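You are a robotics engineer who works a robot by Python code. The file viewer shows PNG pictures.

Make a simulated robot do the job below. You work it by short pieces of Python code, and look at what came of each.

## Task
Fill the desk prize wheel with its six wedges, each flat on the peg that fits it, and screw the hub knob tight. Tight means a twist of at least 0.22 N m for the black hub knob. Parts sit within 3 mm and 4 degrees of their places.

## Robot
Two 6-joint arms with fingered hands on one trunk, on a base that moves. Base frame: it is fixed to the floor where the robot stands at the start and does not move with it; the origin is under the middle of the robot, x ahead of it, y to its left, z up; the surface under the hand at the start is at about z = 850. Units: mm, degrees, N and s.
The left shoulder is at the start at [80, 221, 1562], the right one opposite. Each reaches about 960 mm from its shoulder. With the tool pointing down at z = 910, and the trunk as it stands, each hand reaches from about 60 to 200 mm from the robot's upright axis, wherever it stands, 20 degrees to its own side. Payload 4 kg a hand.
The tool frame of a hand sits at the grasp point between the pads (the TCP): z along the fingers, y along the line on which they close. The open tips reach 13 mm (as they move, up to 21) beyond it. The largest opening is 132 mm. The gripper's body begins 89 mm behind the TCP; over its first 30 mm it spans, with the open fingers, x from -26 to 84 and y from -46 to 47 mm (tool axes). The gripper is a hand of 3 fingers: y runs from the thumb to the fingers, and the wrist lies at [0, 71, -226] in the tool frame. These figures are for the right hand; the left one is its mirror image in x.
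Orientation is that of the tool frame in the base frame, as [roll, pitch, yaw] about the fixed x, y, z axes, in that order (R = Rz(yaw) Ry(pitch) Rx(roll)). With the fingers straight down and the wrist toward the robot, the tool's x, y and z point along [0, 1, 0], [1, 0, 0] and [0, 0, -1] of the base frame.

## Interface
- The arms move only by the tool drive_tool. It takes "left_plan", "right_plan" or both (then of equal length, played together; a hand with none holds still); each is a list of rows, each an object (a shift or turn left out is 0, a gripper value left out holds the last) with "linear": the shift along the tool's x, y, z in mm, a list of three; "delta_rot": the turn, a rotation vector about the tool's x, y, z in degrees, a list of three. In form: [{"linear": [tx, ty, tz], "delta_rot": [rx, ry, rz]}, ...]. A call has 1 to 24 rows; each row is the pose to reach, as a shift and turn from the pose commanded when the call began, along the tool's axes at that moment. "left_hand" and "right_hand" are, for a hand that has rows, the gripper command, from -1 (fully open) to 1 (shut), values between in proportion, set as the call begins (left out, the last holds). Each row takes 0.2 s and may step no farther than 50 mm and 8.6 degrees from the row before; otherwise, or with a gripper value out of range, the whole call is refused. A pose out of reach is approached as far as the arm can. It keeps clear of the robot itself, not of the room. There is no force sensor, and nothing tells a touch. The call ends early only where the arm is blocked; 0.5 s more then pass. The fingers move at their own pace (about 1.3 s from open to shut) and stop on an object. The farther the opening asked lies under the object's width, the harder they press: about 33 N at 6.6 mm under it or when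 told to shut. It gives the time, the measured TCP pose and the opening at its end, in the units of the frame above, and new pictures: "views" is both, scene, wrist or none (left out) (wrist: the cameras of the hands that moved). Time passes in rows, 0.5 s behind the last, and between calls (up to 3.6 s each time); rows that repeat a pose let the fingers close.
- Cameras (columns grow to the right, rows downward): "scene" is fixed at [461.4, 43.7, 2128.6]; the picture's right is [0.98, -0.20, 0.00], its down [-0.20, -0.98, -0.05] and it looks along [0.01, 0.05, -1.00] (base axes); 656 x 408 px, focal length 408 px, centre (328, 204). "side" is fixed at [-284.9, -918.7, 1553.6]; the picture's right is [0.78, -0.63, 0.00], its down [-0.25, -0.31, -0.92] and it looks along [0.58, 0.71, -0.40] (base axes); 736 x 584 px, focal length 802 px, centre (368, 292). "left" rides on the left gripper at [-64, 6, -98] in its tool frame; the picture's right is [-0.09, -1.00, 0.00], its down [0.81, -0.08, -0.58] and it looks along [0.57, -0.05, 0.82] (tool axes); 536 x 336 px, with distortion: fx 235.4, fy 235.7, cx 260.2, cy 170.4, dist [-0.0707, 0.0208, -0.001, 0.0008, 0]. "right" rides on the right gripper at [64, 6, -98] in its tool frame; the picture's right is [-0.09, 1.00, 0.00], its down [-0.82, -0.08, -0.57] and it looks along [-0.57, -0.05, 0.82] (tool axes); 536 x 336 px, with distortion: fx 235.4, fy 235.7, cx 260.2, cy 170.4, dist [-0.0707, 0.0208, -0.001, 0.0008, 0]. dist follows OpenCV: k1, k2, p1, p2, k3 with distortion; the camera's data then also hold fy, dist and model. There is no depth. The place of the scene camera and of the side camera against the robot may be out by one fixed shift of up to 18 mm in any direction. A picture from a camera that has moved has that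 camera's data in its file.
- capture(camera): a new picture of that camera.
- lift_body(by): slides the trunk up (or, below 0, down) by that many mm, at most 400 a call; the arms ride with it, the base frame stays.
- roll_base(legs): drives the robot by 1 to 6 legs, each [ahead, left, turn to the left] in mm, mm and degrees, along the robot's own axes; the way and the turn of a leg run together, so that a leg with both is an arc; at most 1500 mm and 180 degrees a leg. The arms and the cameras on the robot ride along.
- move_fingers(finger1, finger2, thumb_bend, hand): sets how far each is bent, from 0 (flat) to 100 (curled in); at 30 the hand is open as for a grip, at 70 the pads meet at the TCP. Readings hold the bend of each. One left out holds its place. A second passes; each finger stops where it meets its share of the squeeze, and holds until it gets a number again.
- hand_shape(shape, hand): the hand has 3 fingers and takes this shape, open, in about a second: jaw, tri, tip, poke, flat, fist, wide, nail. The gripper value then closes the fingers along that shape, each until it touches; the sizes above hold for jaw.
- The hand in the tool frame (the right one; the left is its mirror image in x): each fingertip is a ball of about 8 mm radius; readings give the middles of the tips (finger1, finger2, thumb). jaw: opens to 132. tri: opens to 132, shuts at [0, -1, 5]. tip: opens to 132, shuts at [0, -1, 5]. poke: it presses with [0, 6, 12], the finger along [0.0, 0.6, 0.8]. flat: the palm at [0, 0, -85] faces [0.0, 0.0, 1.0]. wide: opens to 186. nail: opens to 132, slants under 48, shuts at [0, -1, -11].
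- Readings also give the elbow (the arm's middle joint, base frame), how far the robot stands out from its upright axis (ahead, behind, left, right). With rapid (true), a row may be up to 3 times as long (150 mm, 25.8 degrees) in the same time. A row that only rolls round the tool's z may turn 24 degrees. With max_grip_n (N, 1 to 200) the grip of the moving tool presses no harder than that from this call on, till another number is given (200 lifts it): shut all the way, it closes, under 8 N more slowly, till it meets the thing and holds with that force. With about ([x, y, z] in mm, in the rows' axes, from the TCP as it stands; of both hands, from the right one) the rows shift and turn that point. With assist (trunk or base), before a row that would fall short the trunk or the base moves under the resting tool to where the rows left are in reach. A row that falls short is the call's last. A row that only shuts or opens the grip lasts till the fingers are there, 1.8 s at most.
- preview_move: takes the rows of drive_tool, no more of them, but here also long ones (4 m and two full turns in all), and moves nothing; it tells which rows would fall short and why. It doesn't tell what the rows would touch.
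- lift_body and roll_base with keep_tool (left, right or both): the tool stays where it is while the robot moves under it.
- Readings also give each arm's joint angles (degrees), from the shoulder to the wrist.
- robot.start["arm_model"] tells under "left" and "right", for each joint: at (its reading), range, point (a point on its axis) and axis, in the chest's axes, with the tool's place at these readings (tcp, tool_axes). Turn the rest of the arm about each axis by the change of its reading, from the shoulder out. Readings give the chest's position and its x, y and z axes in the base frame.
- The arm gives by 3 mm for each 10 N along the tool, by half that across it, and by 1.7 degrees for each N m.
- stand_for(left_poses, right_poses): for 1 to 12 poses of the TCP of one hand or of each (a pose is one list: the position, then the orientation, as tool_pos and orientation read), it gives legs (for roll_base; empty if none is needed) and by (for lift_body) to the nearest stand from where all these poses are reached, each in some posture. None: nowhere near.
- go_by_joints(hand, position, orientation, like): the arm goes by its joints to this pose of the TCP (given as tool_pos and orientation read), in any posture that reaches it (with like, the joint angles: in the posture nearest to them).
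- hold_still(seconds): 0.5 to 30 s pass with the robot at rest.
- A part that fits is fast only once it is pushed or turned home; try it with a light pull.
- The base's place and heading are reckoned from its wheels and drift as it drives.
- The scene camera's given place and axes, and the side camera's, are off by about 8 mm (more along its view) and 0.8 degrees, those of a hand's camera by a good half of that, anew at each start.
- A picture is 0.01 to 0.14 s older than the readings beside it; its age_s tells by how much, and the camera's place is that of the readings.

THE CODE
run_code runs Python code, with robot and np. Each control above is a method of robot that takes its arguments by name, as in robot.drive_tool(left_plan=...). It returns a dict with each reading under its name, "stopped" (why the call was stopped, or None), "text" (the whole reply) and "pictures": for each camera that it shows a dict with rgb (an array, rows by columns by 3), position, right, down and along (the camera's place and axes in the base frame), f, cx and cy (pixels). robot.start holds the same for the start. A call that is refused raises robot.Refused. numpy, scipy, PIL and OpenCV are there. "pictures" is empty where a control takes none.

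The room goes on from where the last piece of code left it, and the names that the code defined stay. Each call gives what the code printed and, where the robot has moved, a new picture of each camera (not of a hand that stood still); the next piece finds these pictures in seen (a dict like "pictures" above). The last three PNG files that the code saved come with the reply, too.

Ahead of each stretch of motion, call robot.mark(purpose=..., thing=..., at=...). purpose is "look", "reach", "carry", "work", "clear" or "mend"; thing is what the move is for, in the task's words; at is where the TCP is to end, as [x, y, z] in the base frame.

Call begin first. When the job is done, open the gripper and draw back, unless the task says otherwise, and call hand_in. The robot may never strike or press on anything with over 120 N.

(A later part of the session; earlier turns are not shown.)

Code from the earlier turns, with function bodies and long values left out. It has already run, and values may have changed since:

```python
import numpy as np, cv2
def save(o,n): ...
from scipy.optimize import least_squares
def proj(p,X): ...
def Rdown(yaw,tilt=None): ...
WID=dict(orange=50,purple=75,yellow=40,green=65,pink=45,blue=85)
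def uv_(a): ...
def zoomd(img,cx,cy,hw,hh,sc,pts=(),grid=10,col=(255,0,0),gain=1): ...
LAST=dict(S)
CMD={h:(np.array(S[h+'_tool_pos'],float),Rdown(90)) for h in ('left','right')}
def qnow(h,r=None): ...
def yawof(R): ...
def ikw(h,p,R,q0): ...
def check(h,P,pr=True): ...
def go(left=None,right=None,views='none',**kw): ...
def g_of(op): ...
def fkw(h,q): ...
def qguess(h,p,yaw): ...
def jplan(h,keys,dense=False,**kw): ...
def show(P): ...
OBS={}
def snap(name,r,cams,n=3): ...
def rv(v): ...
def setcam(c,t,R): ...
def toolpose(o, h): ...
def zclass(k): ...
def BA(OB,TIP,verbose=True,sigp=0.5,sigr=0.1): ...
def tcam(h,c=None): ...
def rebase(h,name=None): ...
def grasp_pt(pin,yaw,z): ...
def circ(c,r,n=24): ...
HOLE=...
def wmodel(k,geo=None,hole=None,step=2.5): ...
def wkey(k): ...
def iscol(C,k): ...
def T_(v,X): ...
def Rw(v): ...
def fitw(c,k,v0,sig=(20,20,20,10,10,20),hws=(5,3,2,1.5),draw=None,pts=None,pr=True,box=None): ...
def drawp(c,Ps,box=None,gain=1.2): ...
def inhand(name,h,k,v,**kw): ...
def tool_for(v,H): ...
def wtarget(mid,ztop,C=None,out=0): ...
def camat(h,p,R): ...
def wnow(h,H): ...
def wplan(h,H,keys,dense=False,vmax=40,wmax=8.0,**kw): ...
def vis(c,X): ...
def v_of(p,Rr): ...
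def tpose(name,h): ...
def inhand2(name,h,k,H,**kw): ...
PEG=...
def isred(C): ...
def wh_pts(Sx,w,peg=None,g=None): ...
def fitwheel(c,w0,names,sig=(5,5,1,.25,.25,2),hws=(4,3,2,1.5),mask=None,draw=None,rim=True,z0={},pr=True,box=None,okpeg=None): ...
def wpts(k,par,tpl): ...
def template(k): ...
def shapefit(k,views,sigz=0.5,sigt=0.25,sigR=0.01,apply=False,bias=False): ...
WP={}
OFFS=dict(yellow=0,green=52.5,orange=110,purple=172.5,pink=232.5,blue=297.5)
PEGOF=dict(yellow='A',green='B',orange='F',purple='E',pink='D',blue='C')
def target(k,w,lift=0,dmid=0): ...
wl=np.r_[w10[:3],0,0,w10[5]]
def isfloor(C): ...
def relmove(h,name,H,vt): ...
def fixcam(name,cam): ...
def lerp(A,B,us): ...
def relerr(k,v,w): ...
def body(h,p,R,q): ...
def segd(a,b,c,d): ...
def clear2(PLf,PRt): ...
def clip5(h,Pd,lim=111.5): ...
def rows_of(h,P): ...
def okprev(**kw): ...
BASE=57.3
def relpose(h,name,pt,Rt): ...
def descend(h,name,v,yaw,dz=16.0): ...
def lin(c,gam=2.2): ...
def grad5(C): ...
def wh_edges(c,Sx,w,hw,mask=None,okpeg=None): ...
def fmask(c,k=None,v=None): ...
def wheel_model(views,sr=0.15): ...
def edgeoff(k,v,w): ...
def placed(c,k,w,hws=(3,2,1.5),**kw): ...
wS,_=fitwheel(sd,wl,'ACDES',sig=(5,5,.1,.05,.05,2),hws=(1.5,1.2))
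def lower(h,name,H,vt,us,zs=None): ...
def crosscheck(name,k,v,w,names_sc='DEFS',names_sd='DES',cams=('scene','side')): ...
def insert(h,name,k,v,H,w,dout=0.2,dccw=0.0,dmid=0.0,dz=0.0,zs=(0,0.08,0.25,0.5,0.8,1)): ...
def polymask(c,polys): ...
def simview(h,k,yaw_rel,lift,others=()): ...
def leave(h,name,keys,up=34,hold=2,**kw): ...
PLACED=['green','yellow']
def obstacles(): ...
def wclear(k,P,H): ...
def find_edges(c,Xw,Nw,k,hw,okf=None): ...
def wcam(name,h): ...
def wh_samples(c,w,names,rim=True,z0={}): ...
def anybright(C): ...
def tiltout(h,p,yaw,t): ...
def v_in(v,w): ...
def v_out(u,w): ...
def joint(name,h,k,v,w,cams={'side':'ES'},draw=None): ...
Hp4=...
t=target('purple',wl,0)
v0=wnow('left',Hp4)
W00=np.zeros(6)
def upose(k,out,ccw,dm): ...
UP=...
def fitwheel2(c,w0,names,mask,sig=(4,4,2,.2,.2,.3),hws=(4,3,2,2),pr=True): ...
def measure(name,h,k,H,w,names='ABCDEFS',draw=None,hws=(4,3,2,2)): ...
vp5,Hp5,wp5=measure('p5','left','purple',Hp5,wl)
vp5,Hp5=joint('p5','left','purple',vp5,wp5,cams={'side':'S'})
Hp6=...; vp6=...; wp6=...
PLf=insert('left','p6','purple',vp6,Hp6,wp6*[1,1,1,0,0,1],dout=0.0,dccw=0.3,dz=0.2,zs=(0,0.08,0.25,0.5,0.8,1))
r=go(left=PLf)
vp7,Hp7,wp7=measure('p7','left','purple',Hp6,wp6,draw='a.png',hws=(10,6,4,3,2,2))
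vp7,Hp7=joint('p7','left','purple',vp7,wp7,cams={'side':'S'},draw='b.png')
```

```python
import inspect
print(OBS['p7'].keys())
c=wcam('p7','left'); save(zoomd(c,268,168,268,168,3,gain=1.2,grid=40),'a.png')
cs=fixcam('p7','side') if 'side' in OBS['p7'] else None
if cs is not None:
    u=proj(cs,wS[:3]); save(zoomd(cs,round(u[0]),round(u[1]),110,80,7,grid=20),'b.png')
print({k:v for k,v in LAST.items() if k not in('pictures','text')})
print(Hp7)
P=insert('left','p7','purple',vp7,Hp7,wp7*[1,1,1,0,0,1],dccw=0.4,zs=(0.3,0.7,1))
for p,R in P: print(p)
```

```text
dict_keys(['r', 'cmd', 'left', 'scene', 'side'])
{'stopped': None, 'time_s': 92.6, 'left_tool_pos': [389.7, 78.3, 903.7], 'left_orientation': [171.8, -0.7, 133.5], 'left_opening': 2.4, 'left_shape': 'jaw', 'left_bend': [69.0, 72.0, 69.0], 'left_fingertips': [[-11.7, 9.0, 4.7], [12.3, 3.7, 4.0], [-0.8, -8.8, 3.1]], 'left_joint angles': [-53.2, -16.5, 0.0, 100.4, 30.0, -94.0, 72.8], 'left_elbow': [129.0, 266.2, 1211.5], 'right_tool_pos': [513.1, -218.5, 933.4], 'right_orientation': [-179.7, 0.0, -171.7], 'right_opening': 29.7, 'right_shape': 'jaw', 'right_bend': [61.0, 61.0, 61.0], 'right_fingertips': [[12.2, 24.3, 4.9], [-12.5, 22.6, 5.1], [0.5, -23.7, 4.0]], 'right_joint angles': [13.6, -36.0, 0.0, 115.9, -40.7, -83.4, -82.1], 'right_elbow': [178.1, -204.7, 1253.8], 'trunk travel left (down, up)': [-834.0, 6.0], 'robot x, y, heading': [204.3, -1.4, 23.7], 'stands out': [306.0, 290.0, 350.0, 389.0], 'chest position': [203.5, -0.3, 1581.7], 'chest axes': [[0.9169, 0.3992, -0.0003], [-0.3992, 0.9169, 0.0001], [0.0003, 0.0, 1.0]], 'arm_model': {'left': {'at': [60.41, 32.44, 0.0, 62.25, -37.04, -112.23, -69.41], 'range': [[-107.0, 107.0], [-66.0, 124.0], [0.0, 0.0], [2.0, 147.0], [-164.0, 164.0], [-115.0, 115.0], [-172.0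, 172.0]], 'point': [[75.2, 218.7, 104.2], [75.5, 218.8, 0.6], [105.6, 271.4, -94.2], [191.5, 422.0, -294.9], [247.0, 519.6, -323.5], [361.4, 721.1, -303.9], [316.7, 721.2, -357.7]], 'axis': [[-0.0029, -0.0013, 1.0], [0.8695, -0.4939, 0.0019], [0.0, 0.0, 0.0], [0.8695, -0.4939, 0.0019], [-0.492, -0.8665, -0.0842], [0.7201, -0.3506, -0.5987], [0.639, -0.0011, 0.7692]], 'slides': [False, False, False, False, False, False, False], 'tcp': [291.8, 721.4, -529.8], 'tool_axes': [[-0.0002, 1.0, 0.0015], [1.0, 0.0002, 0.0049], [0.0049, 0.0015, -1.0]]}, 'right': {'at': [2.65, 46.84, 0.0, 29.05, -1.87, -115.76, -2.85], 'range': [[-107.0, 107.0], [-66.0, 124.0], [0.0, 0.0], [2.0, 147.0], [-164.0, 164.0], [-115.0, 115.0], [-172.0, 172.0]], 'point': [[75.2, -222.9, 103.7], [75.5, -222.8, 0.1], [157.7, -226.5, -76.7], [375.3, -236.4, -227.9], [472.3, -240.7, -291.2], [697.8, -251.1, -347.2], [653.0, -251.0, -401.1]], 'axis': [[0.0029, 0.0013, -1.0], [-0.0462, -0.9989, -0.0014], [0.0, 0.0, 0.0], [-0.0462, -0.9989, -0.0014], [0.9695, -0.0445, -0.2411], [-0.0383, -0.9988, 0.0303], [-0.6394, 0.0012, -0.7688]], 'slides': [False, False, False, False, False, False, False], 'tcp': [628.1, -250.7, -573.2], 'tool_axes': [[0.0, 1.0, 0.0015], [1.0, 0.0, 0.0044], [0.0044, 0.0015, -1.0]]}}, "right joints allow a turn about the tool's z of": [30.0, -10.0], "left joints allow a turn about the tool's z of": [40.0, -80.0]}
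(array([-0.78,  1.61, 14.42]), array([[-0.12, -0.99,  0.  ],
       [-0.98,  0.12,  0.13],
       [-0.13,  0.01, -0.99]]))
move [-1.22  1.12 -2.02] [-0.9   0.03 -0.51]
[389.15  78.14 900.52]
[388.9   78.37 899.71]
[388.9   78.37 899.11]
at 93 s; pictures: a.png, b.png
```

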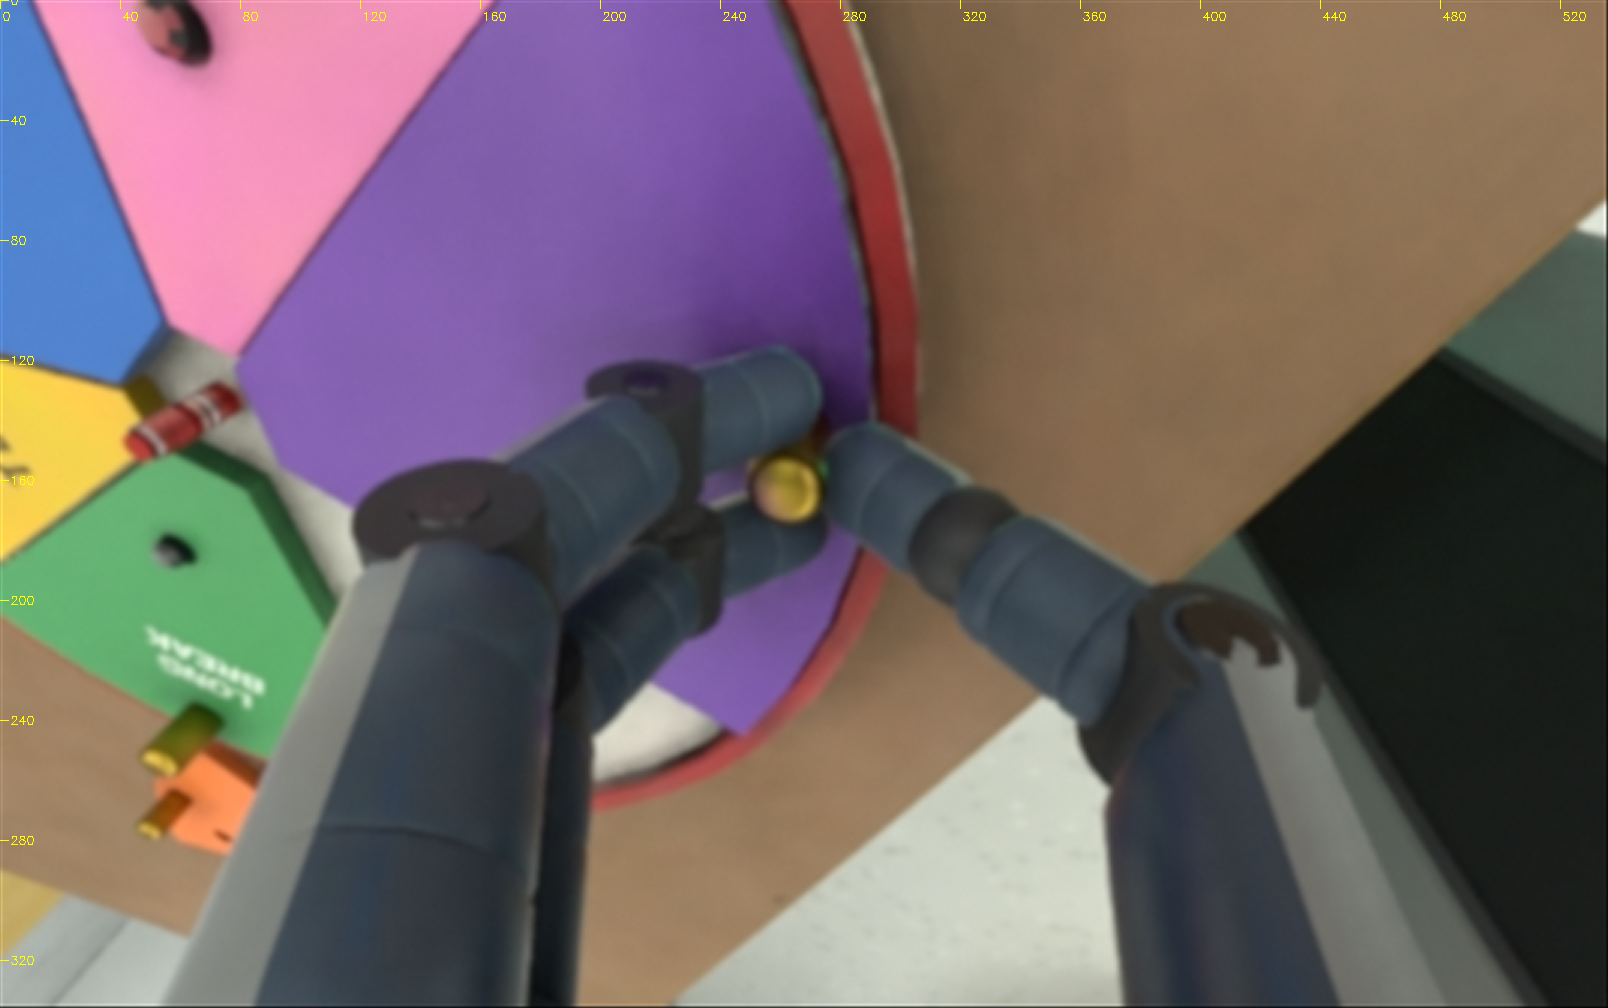

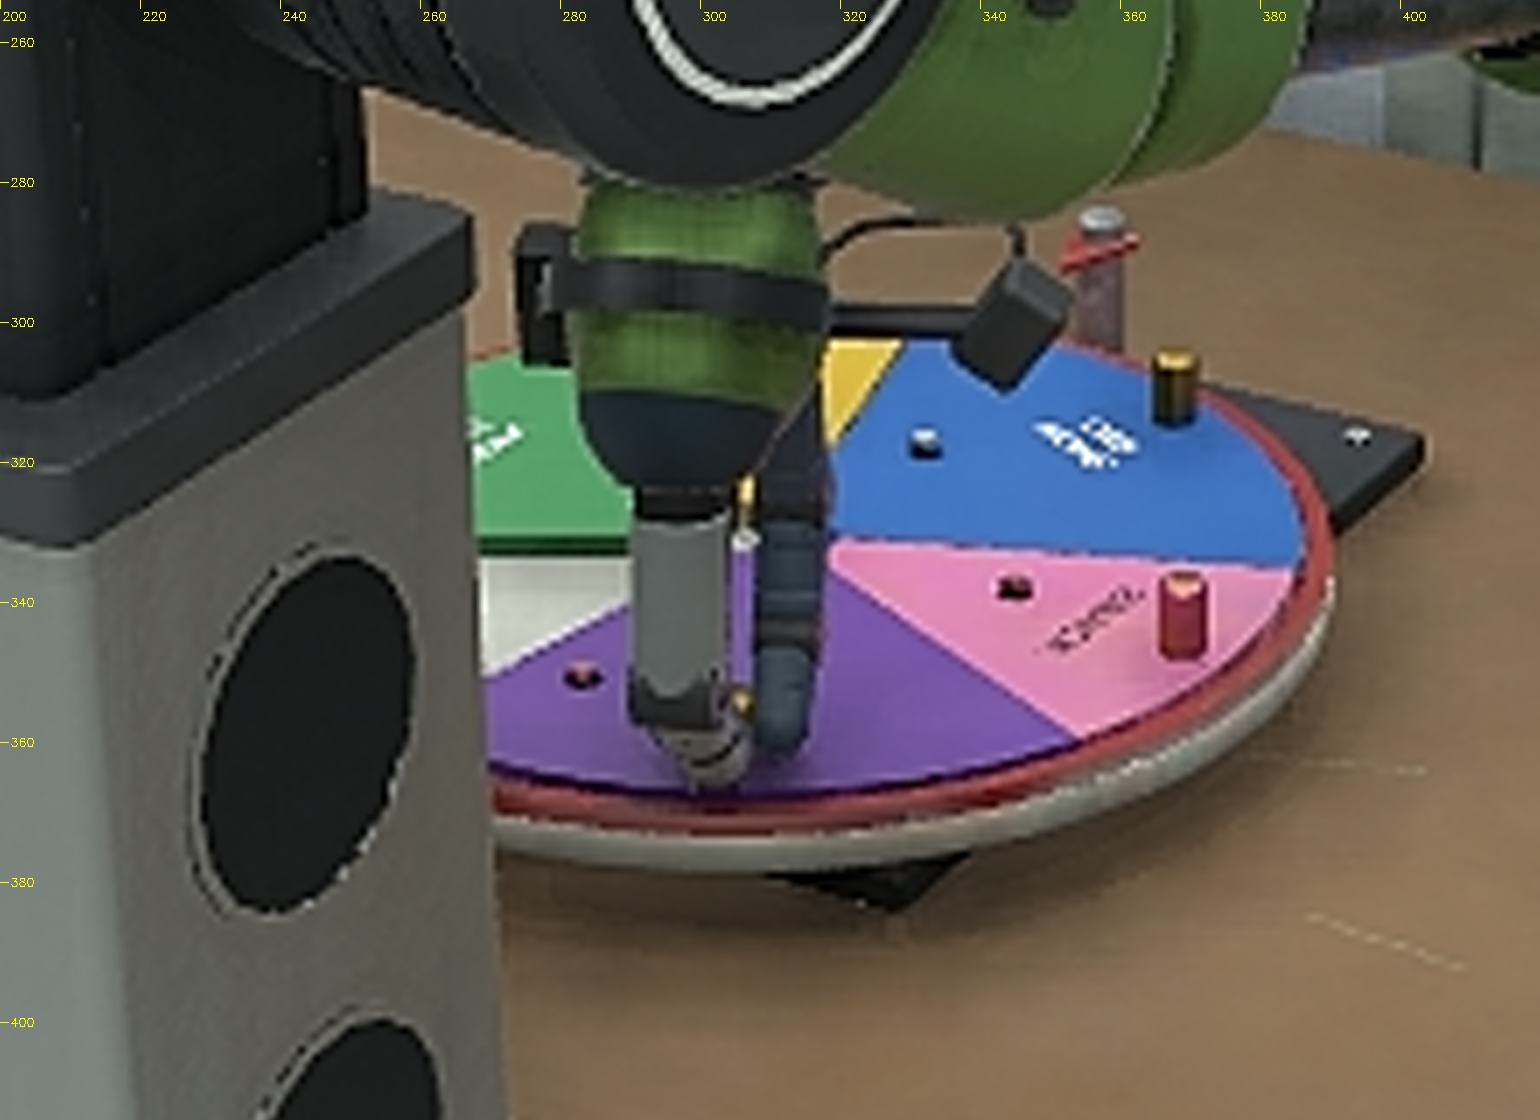

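```python
P=insert('left','p7','purple',vp7,Hp7,wp7*[1,1,1,0,0,1],dccw=0.3,dz=-0.8,zs=(0.35,0.8,1))
robot.mark(purpose='carry',thing='purple wedge',at=P[-1][0].round(1).tolist())
r=go(left=P)
snap('p8',r,['left','side','scene'])
vp8,Hp8,wp8=measure('p8','left','purple',Hp7,wp7,draw='a.png')
vj,Hj=joint('p8','left','purple',vp8,wp8,cams={'side':'DC'},draw='b.png')
```

```text
move [-1.3   1.18 -2.82] [-0.9   0.03 -0.51]
left t 93.4 pos [389.5  77.5 902.8] ori [172.5, 0.1, 133.0] d [ 0.68 -0.93  4.49] dr [-0.27 -0.22 -0.23] open 2.5 q [-52.4, -16.8, 0.0, 100.3, 30.8, -94.0, 71.2] stopped None
purple pose [ 392.07   80.77  887.99   -0.02   -0.11 -129.83] +- [0.48 0.3  0.81 0.76 0.45 0.32] n [35, 14, 45, 5, 0] med [0.03, -0.24, 0.05, -0.01, None] mad 0.17
  in tool: pin base [ 0.15  1.96 14.99] normal [0.05 7.46] heading -97.26
wheel [474.31 179.69 880.33  -0.02   0.04  -0.  ] +- [0.15 0.32 0.22 0.09 0.14 0.16] 51 {'green': 84, 'yellow': 36, 'blue': 32, 'pink': 36} [[-0.0, 0.8, 0.0], [0.3, 0.3, 0.0], [0.8, 0.3, -0.1], [-0.4, 0.3, 0.0]]
  hole-peg [ 0.01 -0.59] (out 0.45, ccw 0.39) underside: hole 0.1 [ 0.28 -0.08  0.29] dmid 0.37 tilt [-0.15  0.  ] origin [-0.25 -0.63] corner r [140.64 140.39]
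   gap to sector line: cw side inner/outer 1.44 2.22 | ccw side 0.85 0.07
joint [99, 132] +- [0.31 0.29 0.44 0.21 0.16 0.14] in tool [ 0.1   1.95 15.04] [0.11 7.35] -97.28
  hole-peg [ 0.02 -0.63] (out 0.47, ccw 0.43) underside: hole 0.0 [ 0.35 -0.2   0.44] dmid 0.39 tilt [-0.27 -0.03] origin [-0.25 -0.65] corner r [140.66 140.39]
   gap to sector line: cw side inner/outer 1.46 2.27 | ccw side 0.84 0.03
at 93 s; pictures: scene, side, a.png, b.png
```

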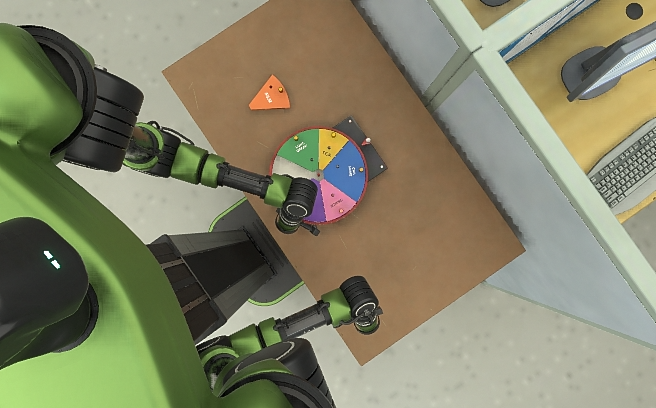

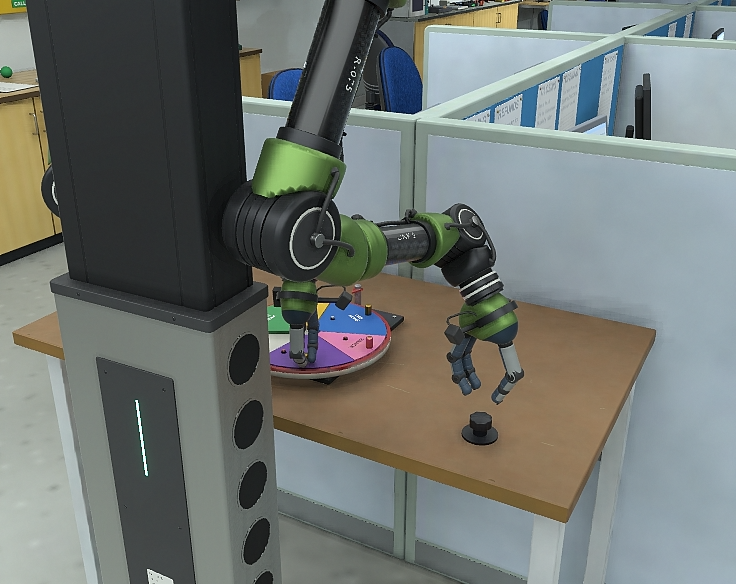

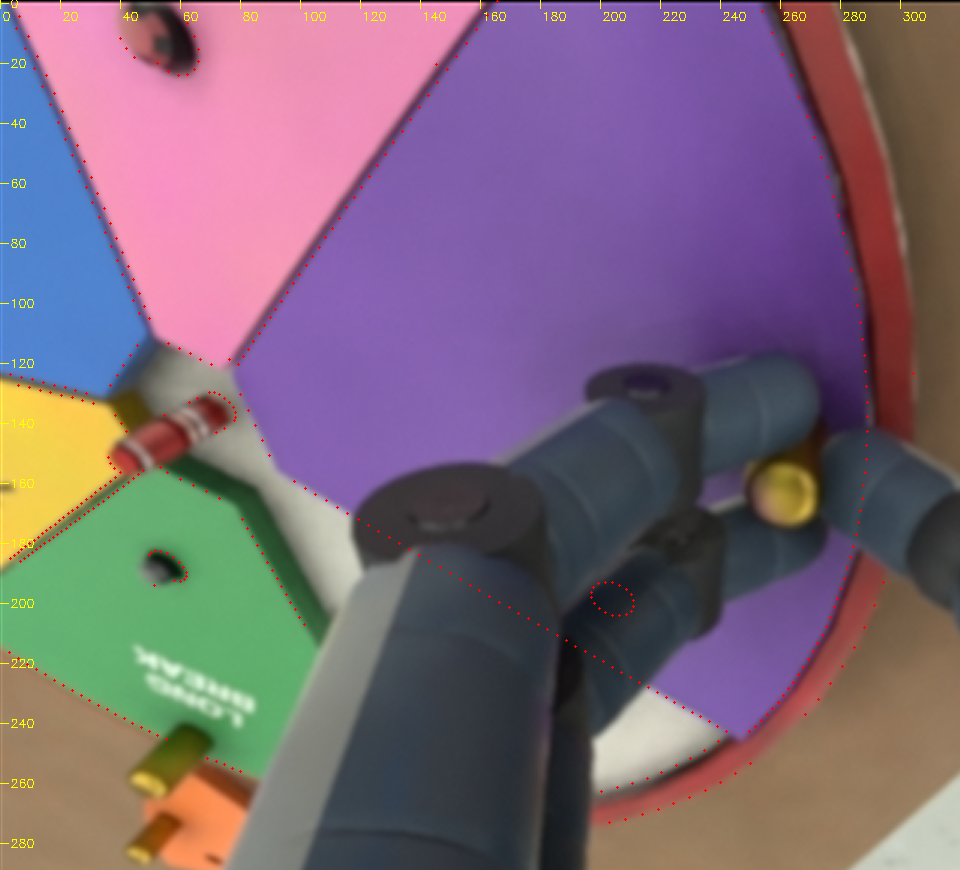

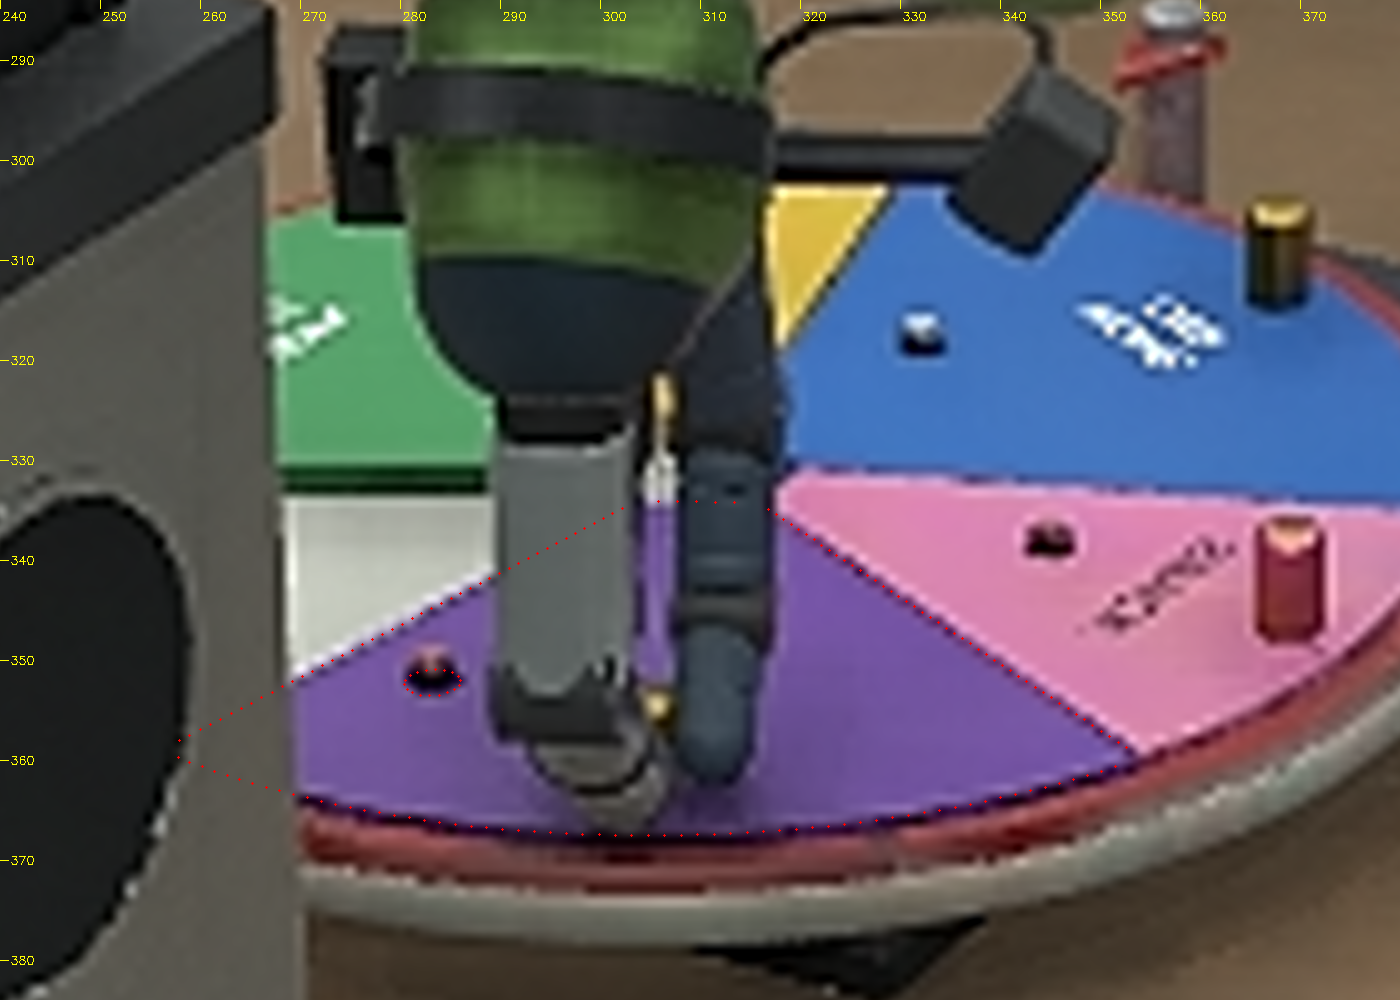

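```python
print(WP['orange']); tO=target('orange',wl); print(tO)
for nm,p in (('pick',np.r_[WP['orange'][:2],875]),('place',np.r_[tO[:2],904])):
    print(nm)
    for yaw in range(-180,181,15):
        q,e=ikw('left',p,Rdown(yaw),qguess('left',p,yaw)); print(yaw,q.round(),round(e,1))
print(qnow('left'))
```

```text
[415.3  465.02 858.8   -0.     0.    15.79]
[349.52 208.28 888.15   0.     0.   167.09]
pick
-180 [  29.    2.   76.   24. -111.   39.] 0.0
-165 [  32.    0.   78.   31. -105.   51.] 0.0
-150 [ 33.  -2.  81.  35. -98.  62.] 0.0
-135 [ 34.  -5.  84.  39. -90.  73.] 0.0
-120 [ 34.  -8.  87.  41. -81.  85.] 0.0
-105 [ 34. -10.  89.  41. -70.  96.] 0.0
-90 [ 32. -13.  91.  38. -60. 110.] 0.0
-75 [ 30. -15.  93.  31. -50. 127.] 0.0
-60 [ 26. -16.  94.  19. -42. 150.] 0.0
-45 [ 22. -17.  95.   1. -38. 179.] 0.0
-30 [  18.  -16.   94.  -18.  -41. -152.] 0.0
-15 [  14.  -15.   93.  -31.  -49. -129.] 0.0
0 [  12.  -13.   92.  -38.  -59. -111.] 0.0
15 [ 10. -10.  89. -40. -70. -97.] 0.0
30 [ 10.  -8.  87. -41. -80. -85.] 0.0
45 [ 10.  -5.  84. -39. -89. -74.] 0.0
60 [ 11.  -2.  81. -36. -97. -63.] 0.0
75 [  12.    0.   79.  -31. -105.  -52.] 0.0
90 [  14.    2.   76.  -25. -110.  -40.] 0.0
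105 [  17.    4.   74.  -17. -114.  -27.] 0.0
120 [  19.    5.   73.   -9. -117.  -14.] 0.0
135 [  22.    5.   73.   -0. -118.   -0.] 0.0
150 [  25.    5.   73.    9. -117.   13.] 0.0
165 [  27.    4.   74.   17. -115.   26.] 0.0
180 [  29.    2.   76.   24. -111.   39.] 0.0
place
-180 [ -7. -30. 109.  38. -91.  70.] 0.0
-165 [ -6. -33. 110.  41. -82.  80.] 0.0
-150 [ -7. -36. 111.  42. -70.  91.] 0.0
-135 [-10. -38. 112.  40. -58. 105.] 0.0
-120 [-17. -40. 113.  34. -44. 125.] 0.0
-105 [-27. -41. 113.  14. -34. 159.] 0.0
-90 [ -38.  -41.  113.  -16.  -34. -156.] 0.0
-75 [ -47.  -40.  113.  -34.  -45. -123.] 0.0
-60 [ -53.  -38.  112.  -40.  -59. -103.] 0.0
-45 [-56. -35. 111. -41. -71. -90.] 0.0
-30 [-57. -33. 110. -40. -82. -79.] 0.0
-15 [-56. -30. 109. -38. -92. -69.] 0.0
0 [ -53.  -28.  107.  -34. -100.  -60.] 0.0
15 [ -50.  -26.  106.  -30. -107.  -50.] 0.0
30 [ -47.  -24.  105.  -25. -113.  -40.] 0.0
45 [ -42.  -22.  104.  -18. -117.  -29.] 0.0
60 [ -38.  -21.  103.  -11. -120.  -18.] 0.0
75 [ -34.  -21.  103.   -4. -122.   -6.] 0.0
90 [ -29.  -21.  103.    4. -122.    7.] 0.0
105 [ -25.  -21.  103.   12. -120.   19.] 0.0
120 [ -20.  -22.  104.   19. -117.   30.] 0.0
135 [ -16.  -24.  105.   25. -113.   41.] 0.0
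150 [ -13.  -26.  106.   31. -107.   51.] 0.0
165 [ -10.  -28.  107.   35. -100.   61.] 0.0
180 [ -7. -30. 109.  38. -91.  70.] 0.0
[-52.4 -16.8 100.3  30.8 -94.   71.2]
at 93 s; pictures: none, as the robot has not moved
```

```python
for n,v in list(globals().items()):
    if n.startswith('H') and isinstance(v,tuple) and len(v)==2 and np.shape(v[1])==(3,3):
        print(n,v[0],np.degrees(v[1][:2,2]),round(yawof(v[1]),1))
print(WID,HOLE,PEG)
base=OBS['p8']['left']['rgb']
ims=[]
for yaw in (30,45,60,75):
    c=dict(tcam('left')); img=(base*0.6).astype(np.uint8).copy()
    vv=WP['orange']; p=grasp_pt(vv,yaw,vv[2]+16); R=Rdown(yaw)
    X=(T_(vv,wmodel('orange')[0])-p)@R
    for u,v in proj(c,X):
        if abs(u)<2000 and abs(v)<2000: cv2.circle(img,(int(u),int(v)),1,(255,160,0),-1)
    ims.append(img)
save(np.vstack([np.hstack(ims[:2]),np.hstack(ims[2:])]),'a.png')
```

```text
H7 [ 0.65  2.73 16.59] [-0.04  0.78] 10.3
H8 [ 1.56  2.55 15.46] [-5.58  3.77] 9.7
H9 [ 1.58  2.5  15.52] [-5.55  3.78] 9.7
H10 [ 1.18  2.35 16.09] [-5.95  4.37] 9.3
H11 [ 1.66  2.21 15.64] [-6.12  4.17] 9.1
Hm [ 1.42  2.28 15.86] [-6.03  4.27] 9.2
H12 [ 0.76  1.97 16.05] [-1.35  4.55] 8.9
H13 [ 1.49  2.07 15.84] [-5.29  4.65] 9.9
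Hf [ 0.76  2.02 15.95] [-1.42  4.11] 9.5
H14 [ 0.67  2.37 15.6 ] [-1.05  4.57] 9.4
H15 [ 0.26  2.18 15.78] [-1.02  4.58] 9.8
Hy2 [-0.47  2.79 16.31] [0.04 0.28] 149.3
Hb2 [-0.34  2.54 15.65] [-0.03  0.07] 88.0
Hy3 [-0.56  2.97 15.82] [0.54 0.59] 149.6
Hb3 [-0.32  3.85 15.46] [-0.04  0.07] 88.3
Hy4 [-0.98  3.01 15.82] [2.48 2.22] 150.2
H [ 0.26  2.18 15.78] [-1.02  4.58] 9.8
Hy5 [-0.89  3.09 15.98] [2.63 2.32] 150.1
Hy6 [-0.74  3.19 15.86] [2.86 2.57] 150.1
Hb4 [-0.34  4.82 15.19] [ 1.01 -4.94] 84.1
Hb5 [-0.43  5.21 14.93] [ 0.96 -5.95] 83.2
Hb6 [-0.56  5.32 14.66] [ 0.79 -6.08] 83.3
Hb7 [-0.32  5.25 15.02] [ 0.94 -5.77] 83.5
Hb8 [-0.38  5.14 15.6 ] [ 0.45 -6.17] 83.5
Hp2 [ 0.23  3.23 16.1 ] [-0.05  0.05] -97.7
Hk2 [ 0.06  1.49 14.69] [-0.08  0.09] -62.4
Hp3 [ 0.03  1.81 14.73] [-0.36  0.62] -97.4
Hk3 [ 0.45  5.1  13.76] [0.7  1.26] -61.8
Hk4 [ 0.03  4.95 14.5 ] [-0.34  5.1 ] -62.2
Hk5 [ 0.2   5.04 14.8 ] [0.13 5.22] -62.1
Hk6 [ 0.2   5.07 14.64] [0.18 5.52] -62.2
Hp4 [-0.3   1.39 15.03] [0.74 4.82] -95.5
Hp5 [-0.36  1.33 14.81] [0.23 7.75] -96.4
Hp6 [-0.36  1.3  14.69] [0.49 7.99] -96.3
Hp7 [-0.78  1.61 14.42] [0.07 7.65] -96.9
Hp8 [ 0.15  1.96 14.99] [0.05 7.46] -97.3
Hj [ 0.1   1.95 15.04] [0.11 7.35] -97.3
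{'orange': 50, 'purple': 75, 'yellow': 40, 'green': 65, 'pink': 45, 'blue': 85} {'green': [50.1, -7.9], 'yellow': [88.3, 0.05], 'orange': [108.1, 14.1], 'purple': [95.2, -25.2], 'pink': [74.3, 2.8], 'blue': [62.25, 18.1]} {'A': array([88.29, 57.36]), 'B': array([ 50.1 , 101.87]), 'C': array([62.29, 12.86]), 'D': array([ 74.23, -67.3 ]), 'E': array([  95.45, -155.07]), 'F': array([ 108.28, -178.6 ])}
at 93 s; pictures: a.png
```

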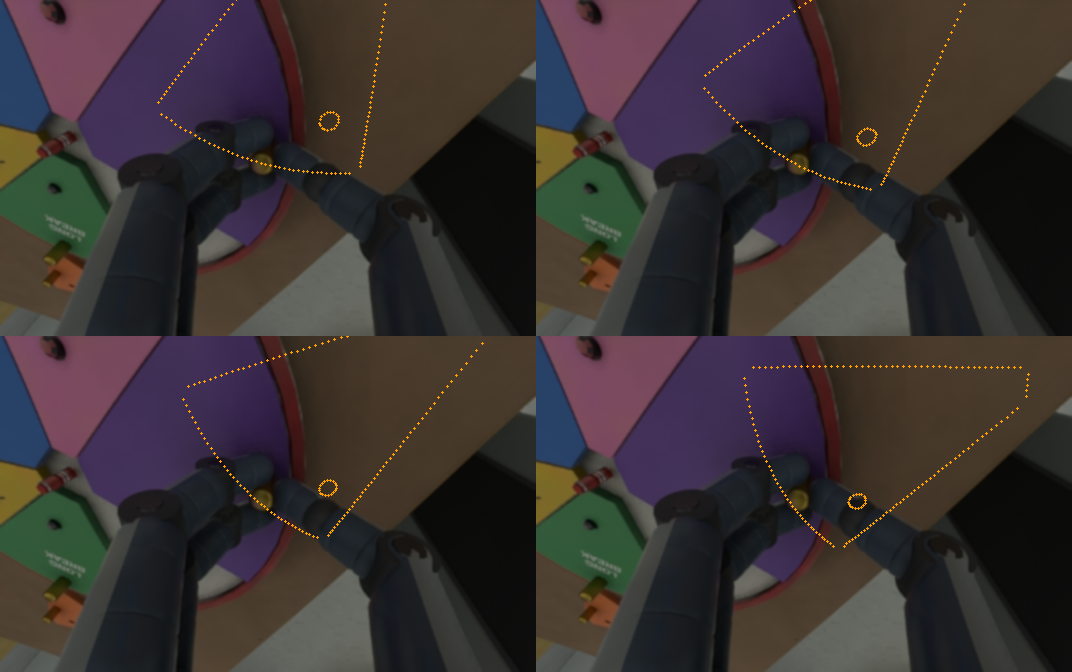

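```python
p0,R0=CMD['left']
P=[(p0+[0,0,z],R0) for z in (0.5,2.0,4.0)]
robot.mark(purpose='clear',thing='purple wedge',at=(p0+[0,0,6]).round(1).tolist())
r=go(left=P,left_hand=g_of(36))
snap('p9',r,['left','side'])
print(r['left_fingertips'])
c=wcam('p9','left'); save(zoomd(c,268,168,268,168,3,gain=1.2,grid=40),'a.png')
```

```text
left t 95.0 pos [388.8  78.5 903.6] ori [172.5, 0.0, 133.0] d [-0.02  0.07  1.29] dr [-0.19 -0.15 -0.23] open 35.7 q [-52.5, -17.0, 0.0, 100.6, 30.8, -94.2, 71.4] stopped None
[[-11.8, 25.8, 4.6], [12.2, 25.7, 5.4], [-0.1, -27.1, 3.5]]
at 95 s; pictures: scene, left, side, a.png
```

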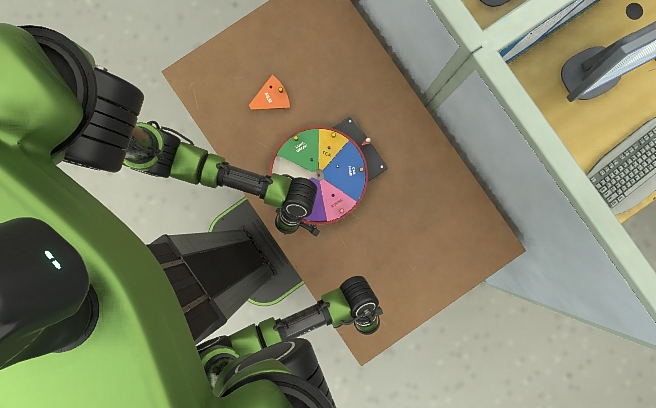

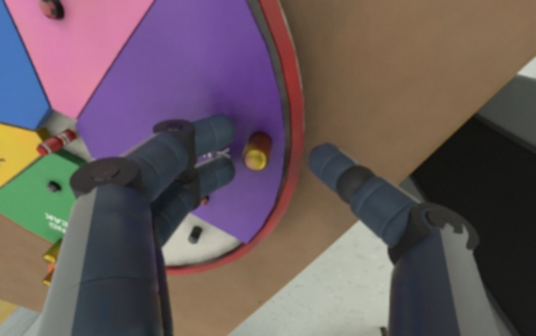

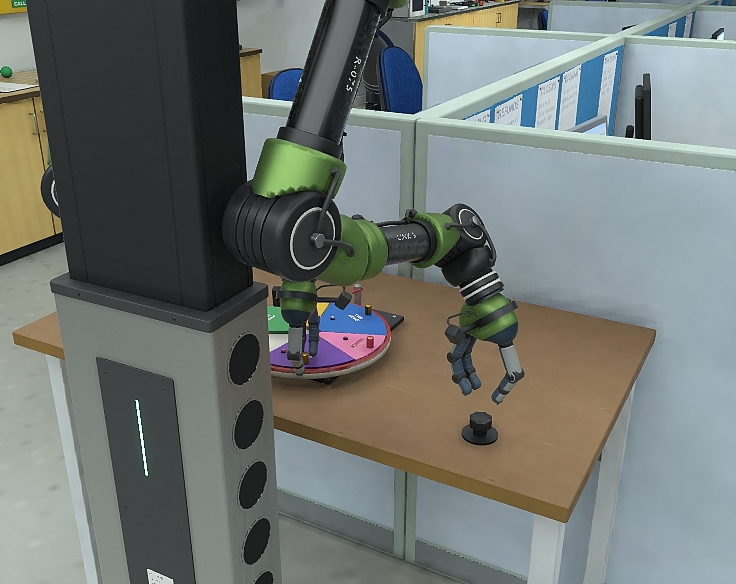

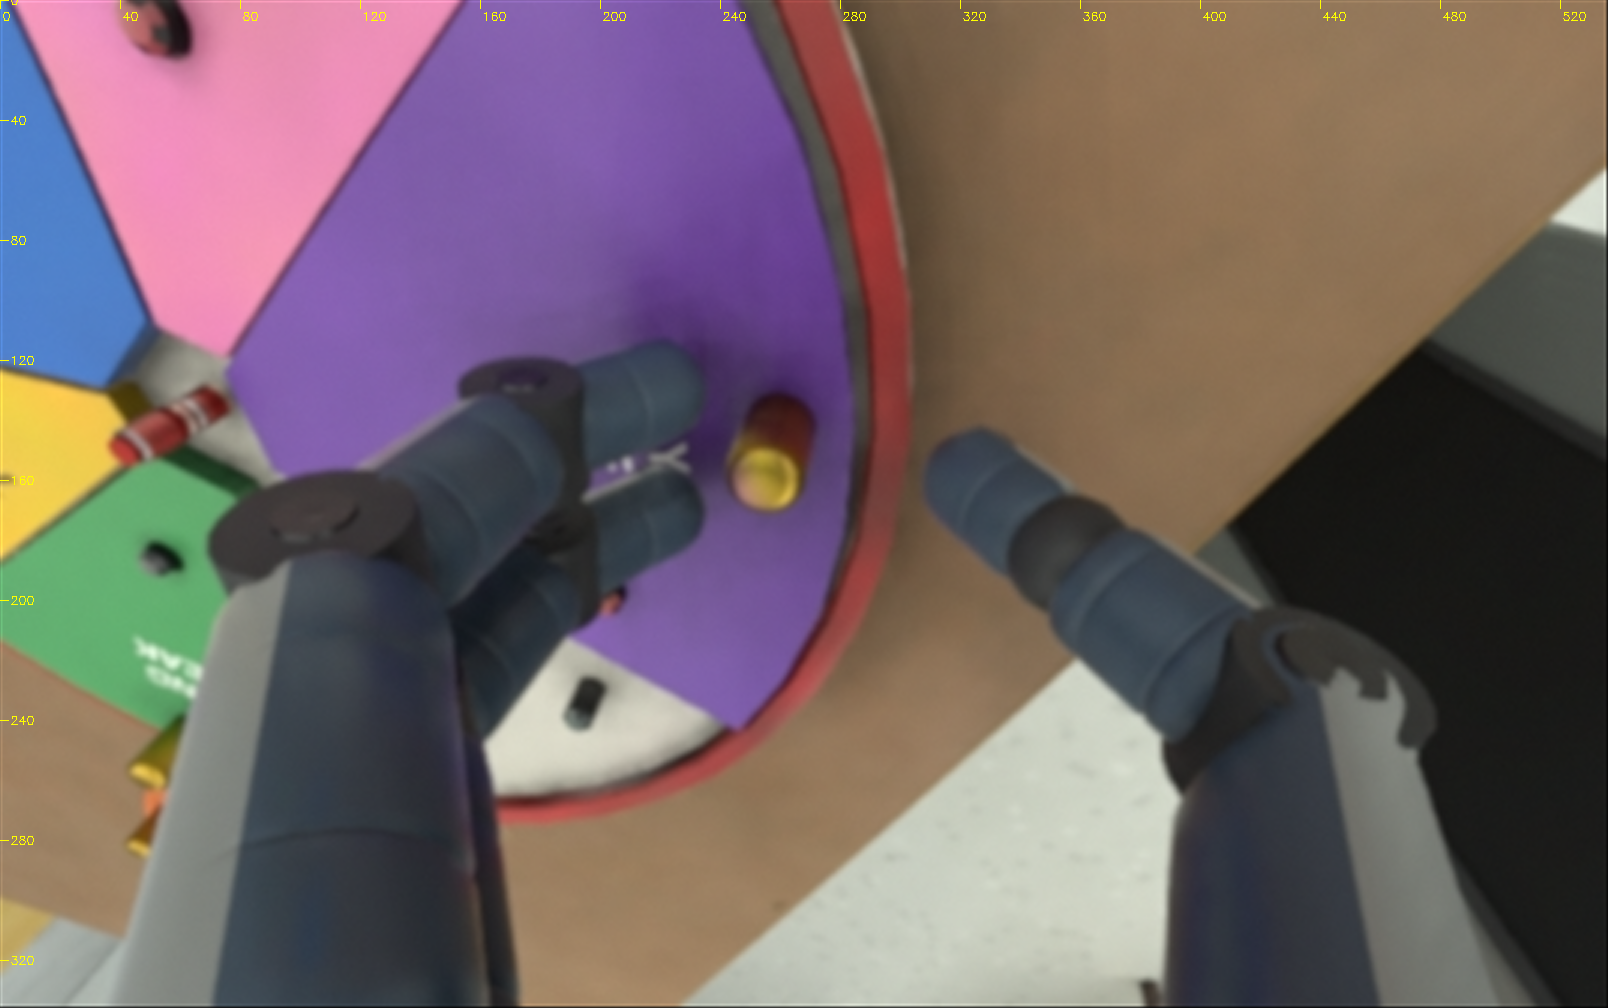

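```python
c=wcam('p9','left')
# mask of the open fingers
m=np.zeros((336,536),np.uint8)
for poly in ([(30,336),(68,176),(120,152),(152,117),(195,117),(228,110),(238,130),(238,185),(200,200),(165,245),(175,336)],[(305,150),(325,138),(420,190),(480,225),(520,336),(385,336),(385,250)]):
    cv2.fillPoly(m,[np.array(poly)],1)
c['mask']=m>0
vv,_=fitw(c,'purple',vp8,sig=(3,3,1,1,1,2),hws=(4,3,2,2))
w9,XX=fitwheel2(c,wp8*[1,1,1,0,0,0]+[0,0,0,0,0,0.05],'ABCDFS',fmask(c,'purple',vv)|c['mask'])
relerr('purple',vv,w9); edgeoff('purple',vv,w9)
save(drawp(c,[proj(c,XX),proj(c,T_(vv,wmodel('purple')[0]))],gain=1.2),'a.png')
```

```text
purple pose [ 393.44   83.07  890.59   -2.03   -0.45 -129.43] +- [0.55 0.35 0.8  0.8  0.42 0.42] n [33, 18, 55, 5, 3] med [-0.08, 0.09, -0.04, 0.24, 1.46] mad 0.23
wheel [473.98 180.46 880.04  -0.03   0.02   0.08] +- [0.12 0.18 0.17 0.09 0.11 0.12] 94 {'green': 62, 'yellow': 35, 'blue': 32, 'pink': 32} [[-0.0, 0.9, 0.1], [0.4, 0.4, 0.0], [1.0, 0.4, -0.0], [0.1, -0.2, 0.1]]
  hole-peg [1.25 0.99] (out -1.57, ccw 0.32) underside: hole 0.9 [5.02 0.2  0.84] dmid 0.66 tilt [-0.46  2.  ] origin [0.78 1.41] corner r [138.48 138.93]
   gap to sector line: cw side inner/outer -0.23 1.20 | ccw side -0.18 -1.60
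at 95 s; pictures: a.png
```

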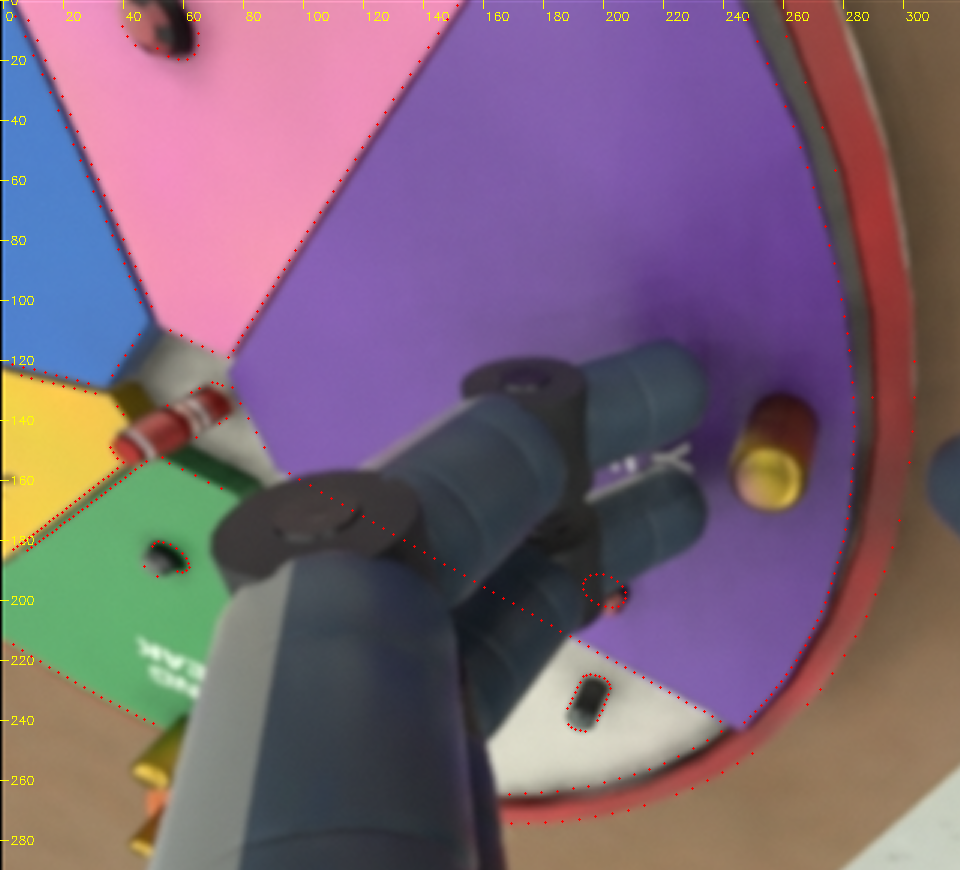

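```python
vf,_=fitw(c,'purple',vp8,sig=(3,3,.2,.1,.1,2),hws=(4,3,2,2)); relerr('purple',vf,w9); edgeoff('purple',vf,w9)
a=fixcam('p8','side'); b=fixcam('p9','side')
save(np.vstack([zoomd(a,325,350,70,28,11),zoomd(b,325,350,70,28,11)]),'a.png')
a=wcam('p8','left')
save(np.hstack([zoomd(a,200,110,110,110,4,gain=1.3),zoomd(c,200,110,110,110,4,gain=1.3)]),'b.png')
b['gam']=1.4
ww,_=fitwheel(b,wS,'DC',sig=(.3,.3,.1,.05,.05,.3),hws=(1.5,1.2)); 
for n_ in ('p8','p9'):
    b=fixcam(n_,'side'); b['gam']=1.4; placed(b,'purple',ww,hws=(2,1.5,1.2))
```

```text
purple pose [ 394.39   82.54  888.62   -0.03   -0.13 -128.65] +- [0.11 0.11 0.15 0.11 0.11 0.12] n [32, 18, 55, 5, 3] med [-0.09, 0.05, -0.02, 1.45, 1.31] mad 0.19
  hole-peg [1.39 0.43] (out -1.23, ccw 0.79) underside: hole 1.0 [1.21 0.85 1.21] dmid 1.47 tilt [-0.15  0.  ] origin [0.35 2.04] corner r [137.96 139.18]
   gap to sector line: cw side inner/outer -0.67 2.42 | ccw side 0.01 -3.09
wheel [476.04 183.3  880.65   0.1    0.01   0.04] +- [0.38 0.77 0.1  0.05 0.05 0.3 ] {'rim': (29, 0.2)}
purple pose [ 394.67   82.    887.99    0.12   -0.45 -130.01] +- [0.56 0.49 0.15 0.11 0.32 0.51] n [45, 20, 48, 1, 18] med [-0.05, -0.06, -0.04, 0.66, 0.25] mad 0.16
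  hole-peg [ 1.02 -2.89] (out 1.54, ccw 2.65) underside: hole -0.0 [ 0.6  -0.41  0.68] dmid 0.16 tilt [-0.46 -0.02] origin [ 0.91 -3.24] corner r [143.2  139.87]
   gap to sector line: cw side inner/outer 4.17 4.50 | ccw side -0.36 -0.70
purple pose [ 396.03   83.69  887.99    0.1    -0.42 -129.19] +- [0.56 0.46 0.15 0.1  0.32 0.51] n [41, 18, 46, 2, 17] med [-0.03, 0.04, -0.03, 0.2, 0.07] mad 0.11
  hole-peg [ 1.56 -1.26] (out -0.04, ccw 2.00) underside: hole -0.0 [ 0.57 -0.41  0.6 ] dmid 0.98 tilt [-0.43 -0.  ] origin [ 0.86 -0.39] corner r [140.36 139.25]
   gap to sector line: cw side inner/outer 1.64 3.70 | ccw side -0.46 -2.52
at 95 s; pictures: a.png, b.png
```

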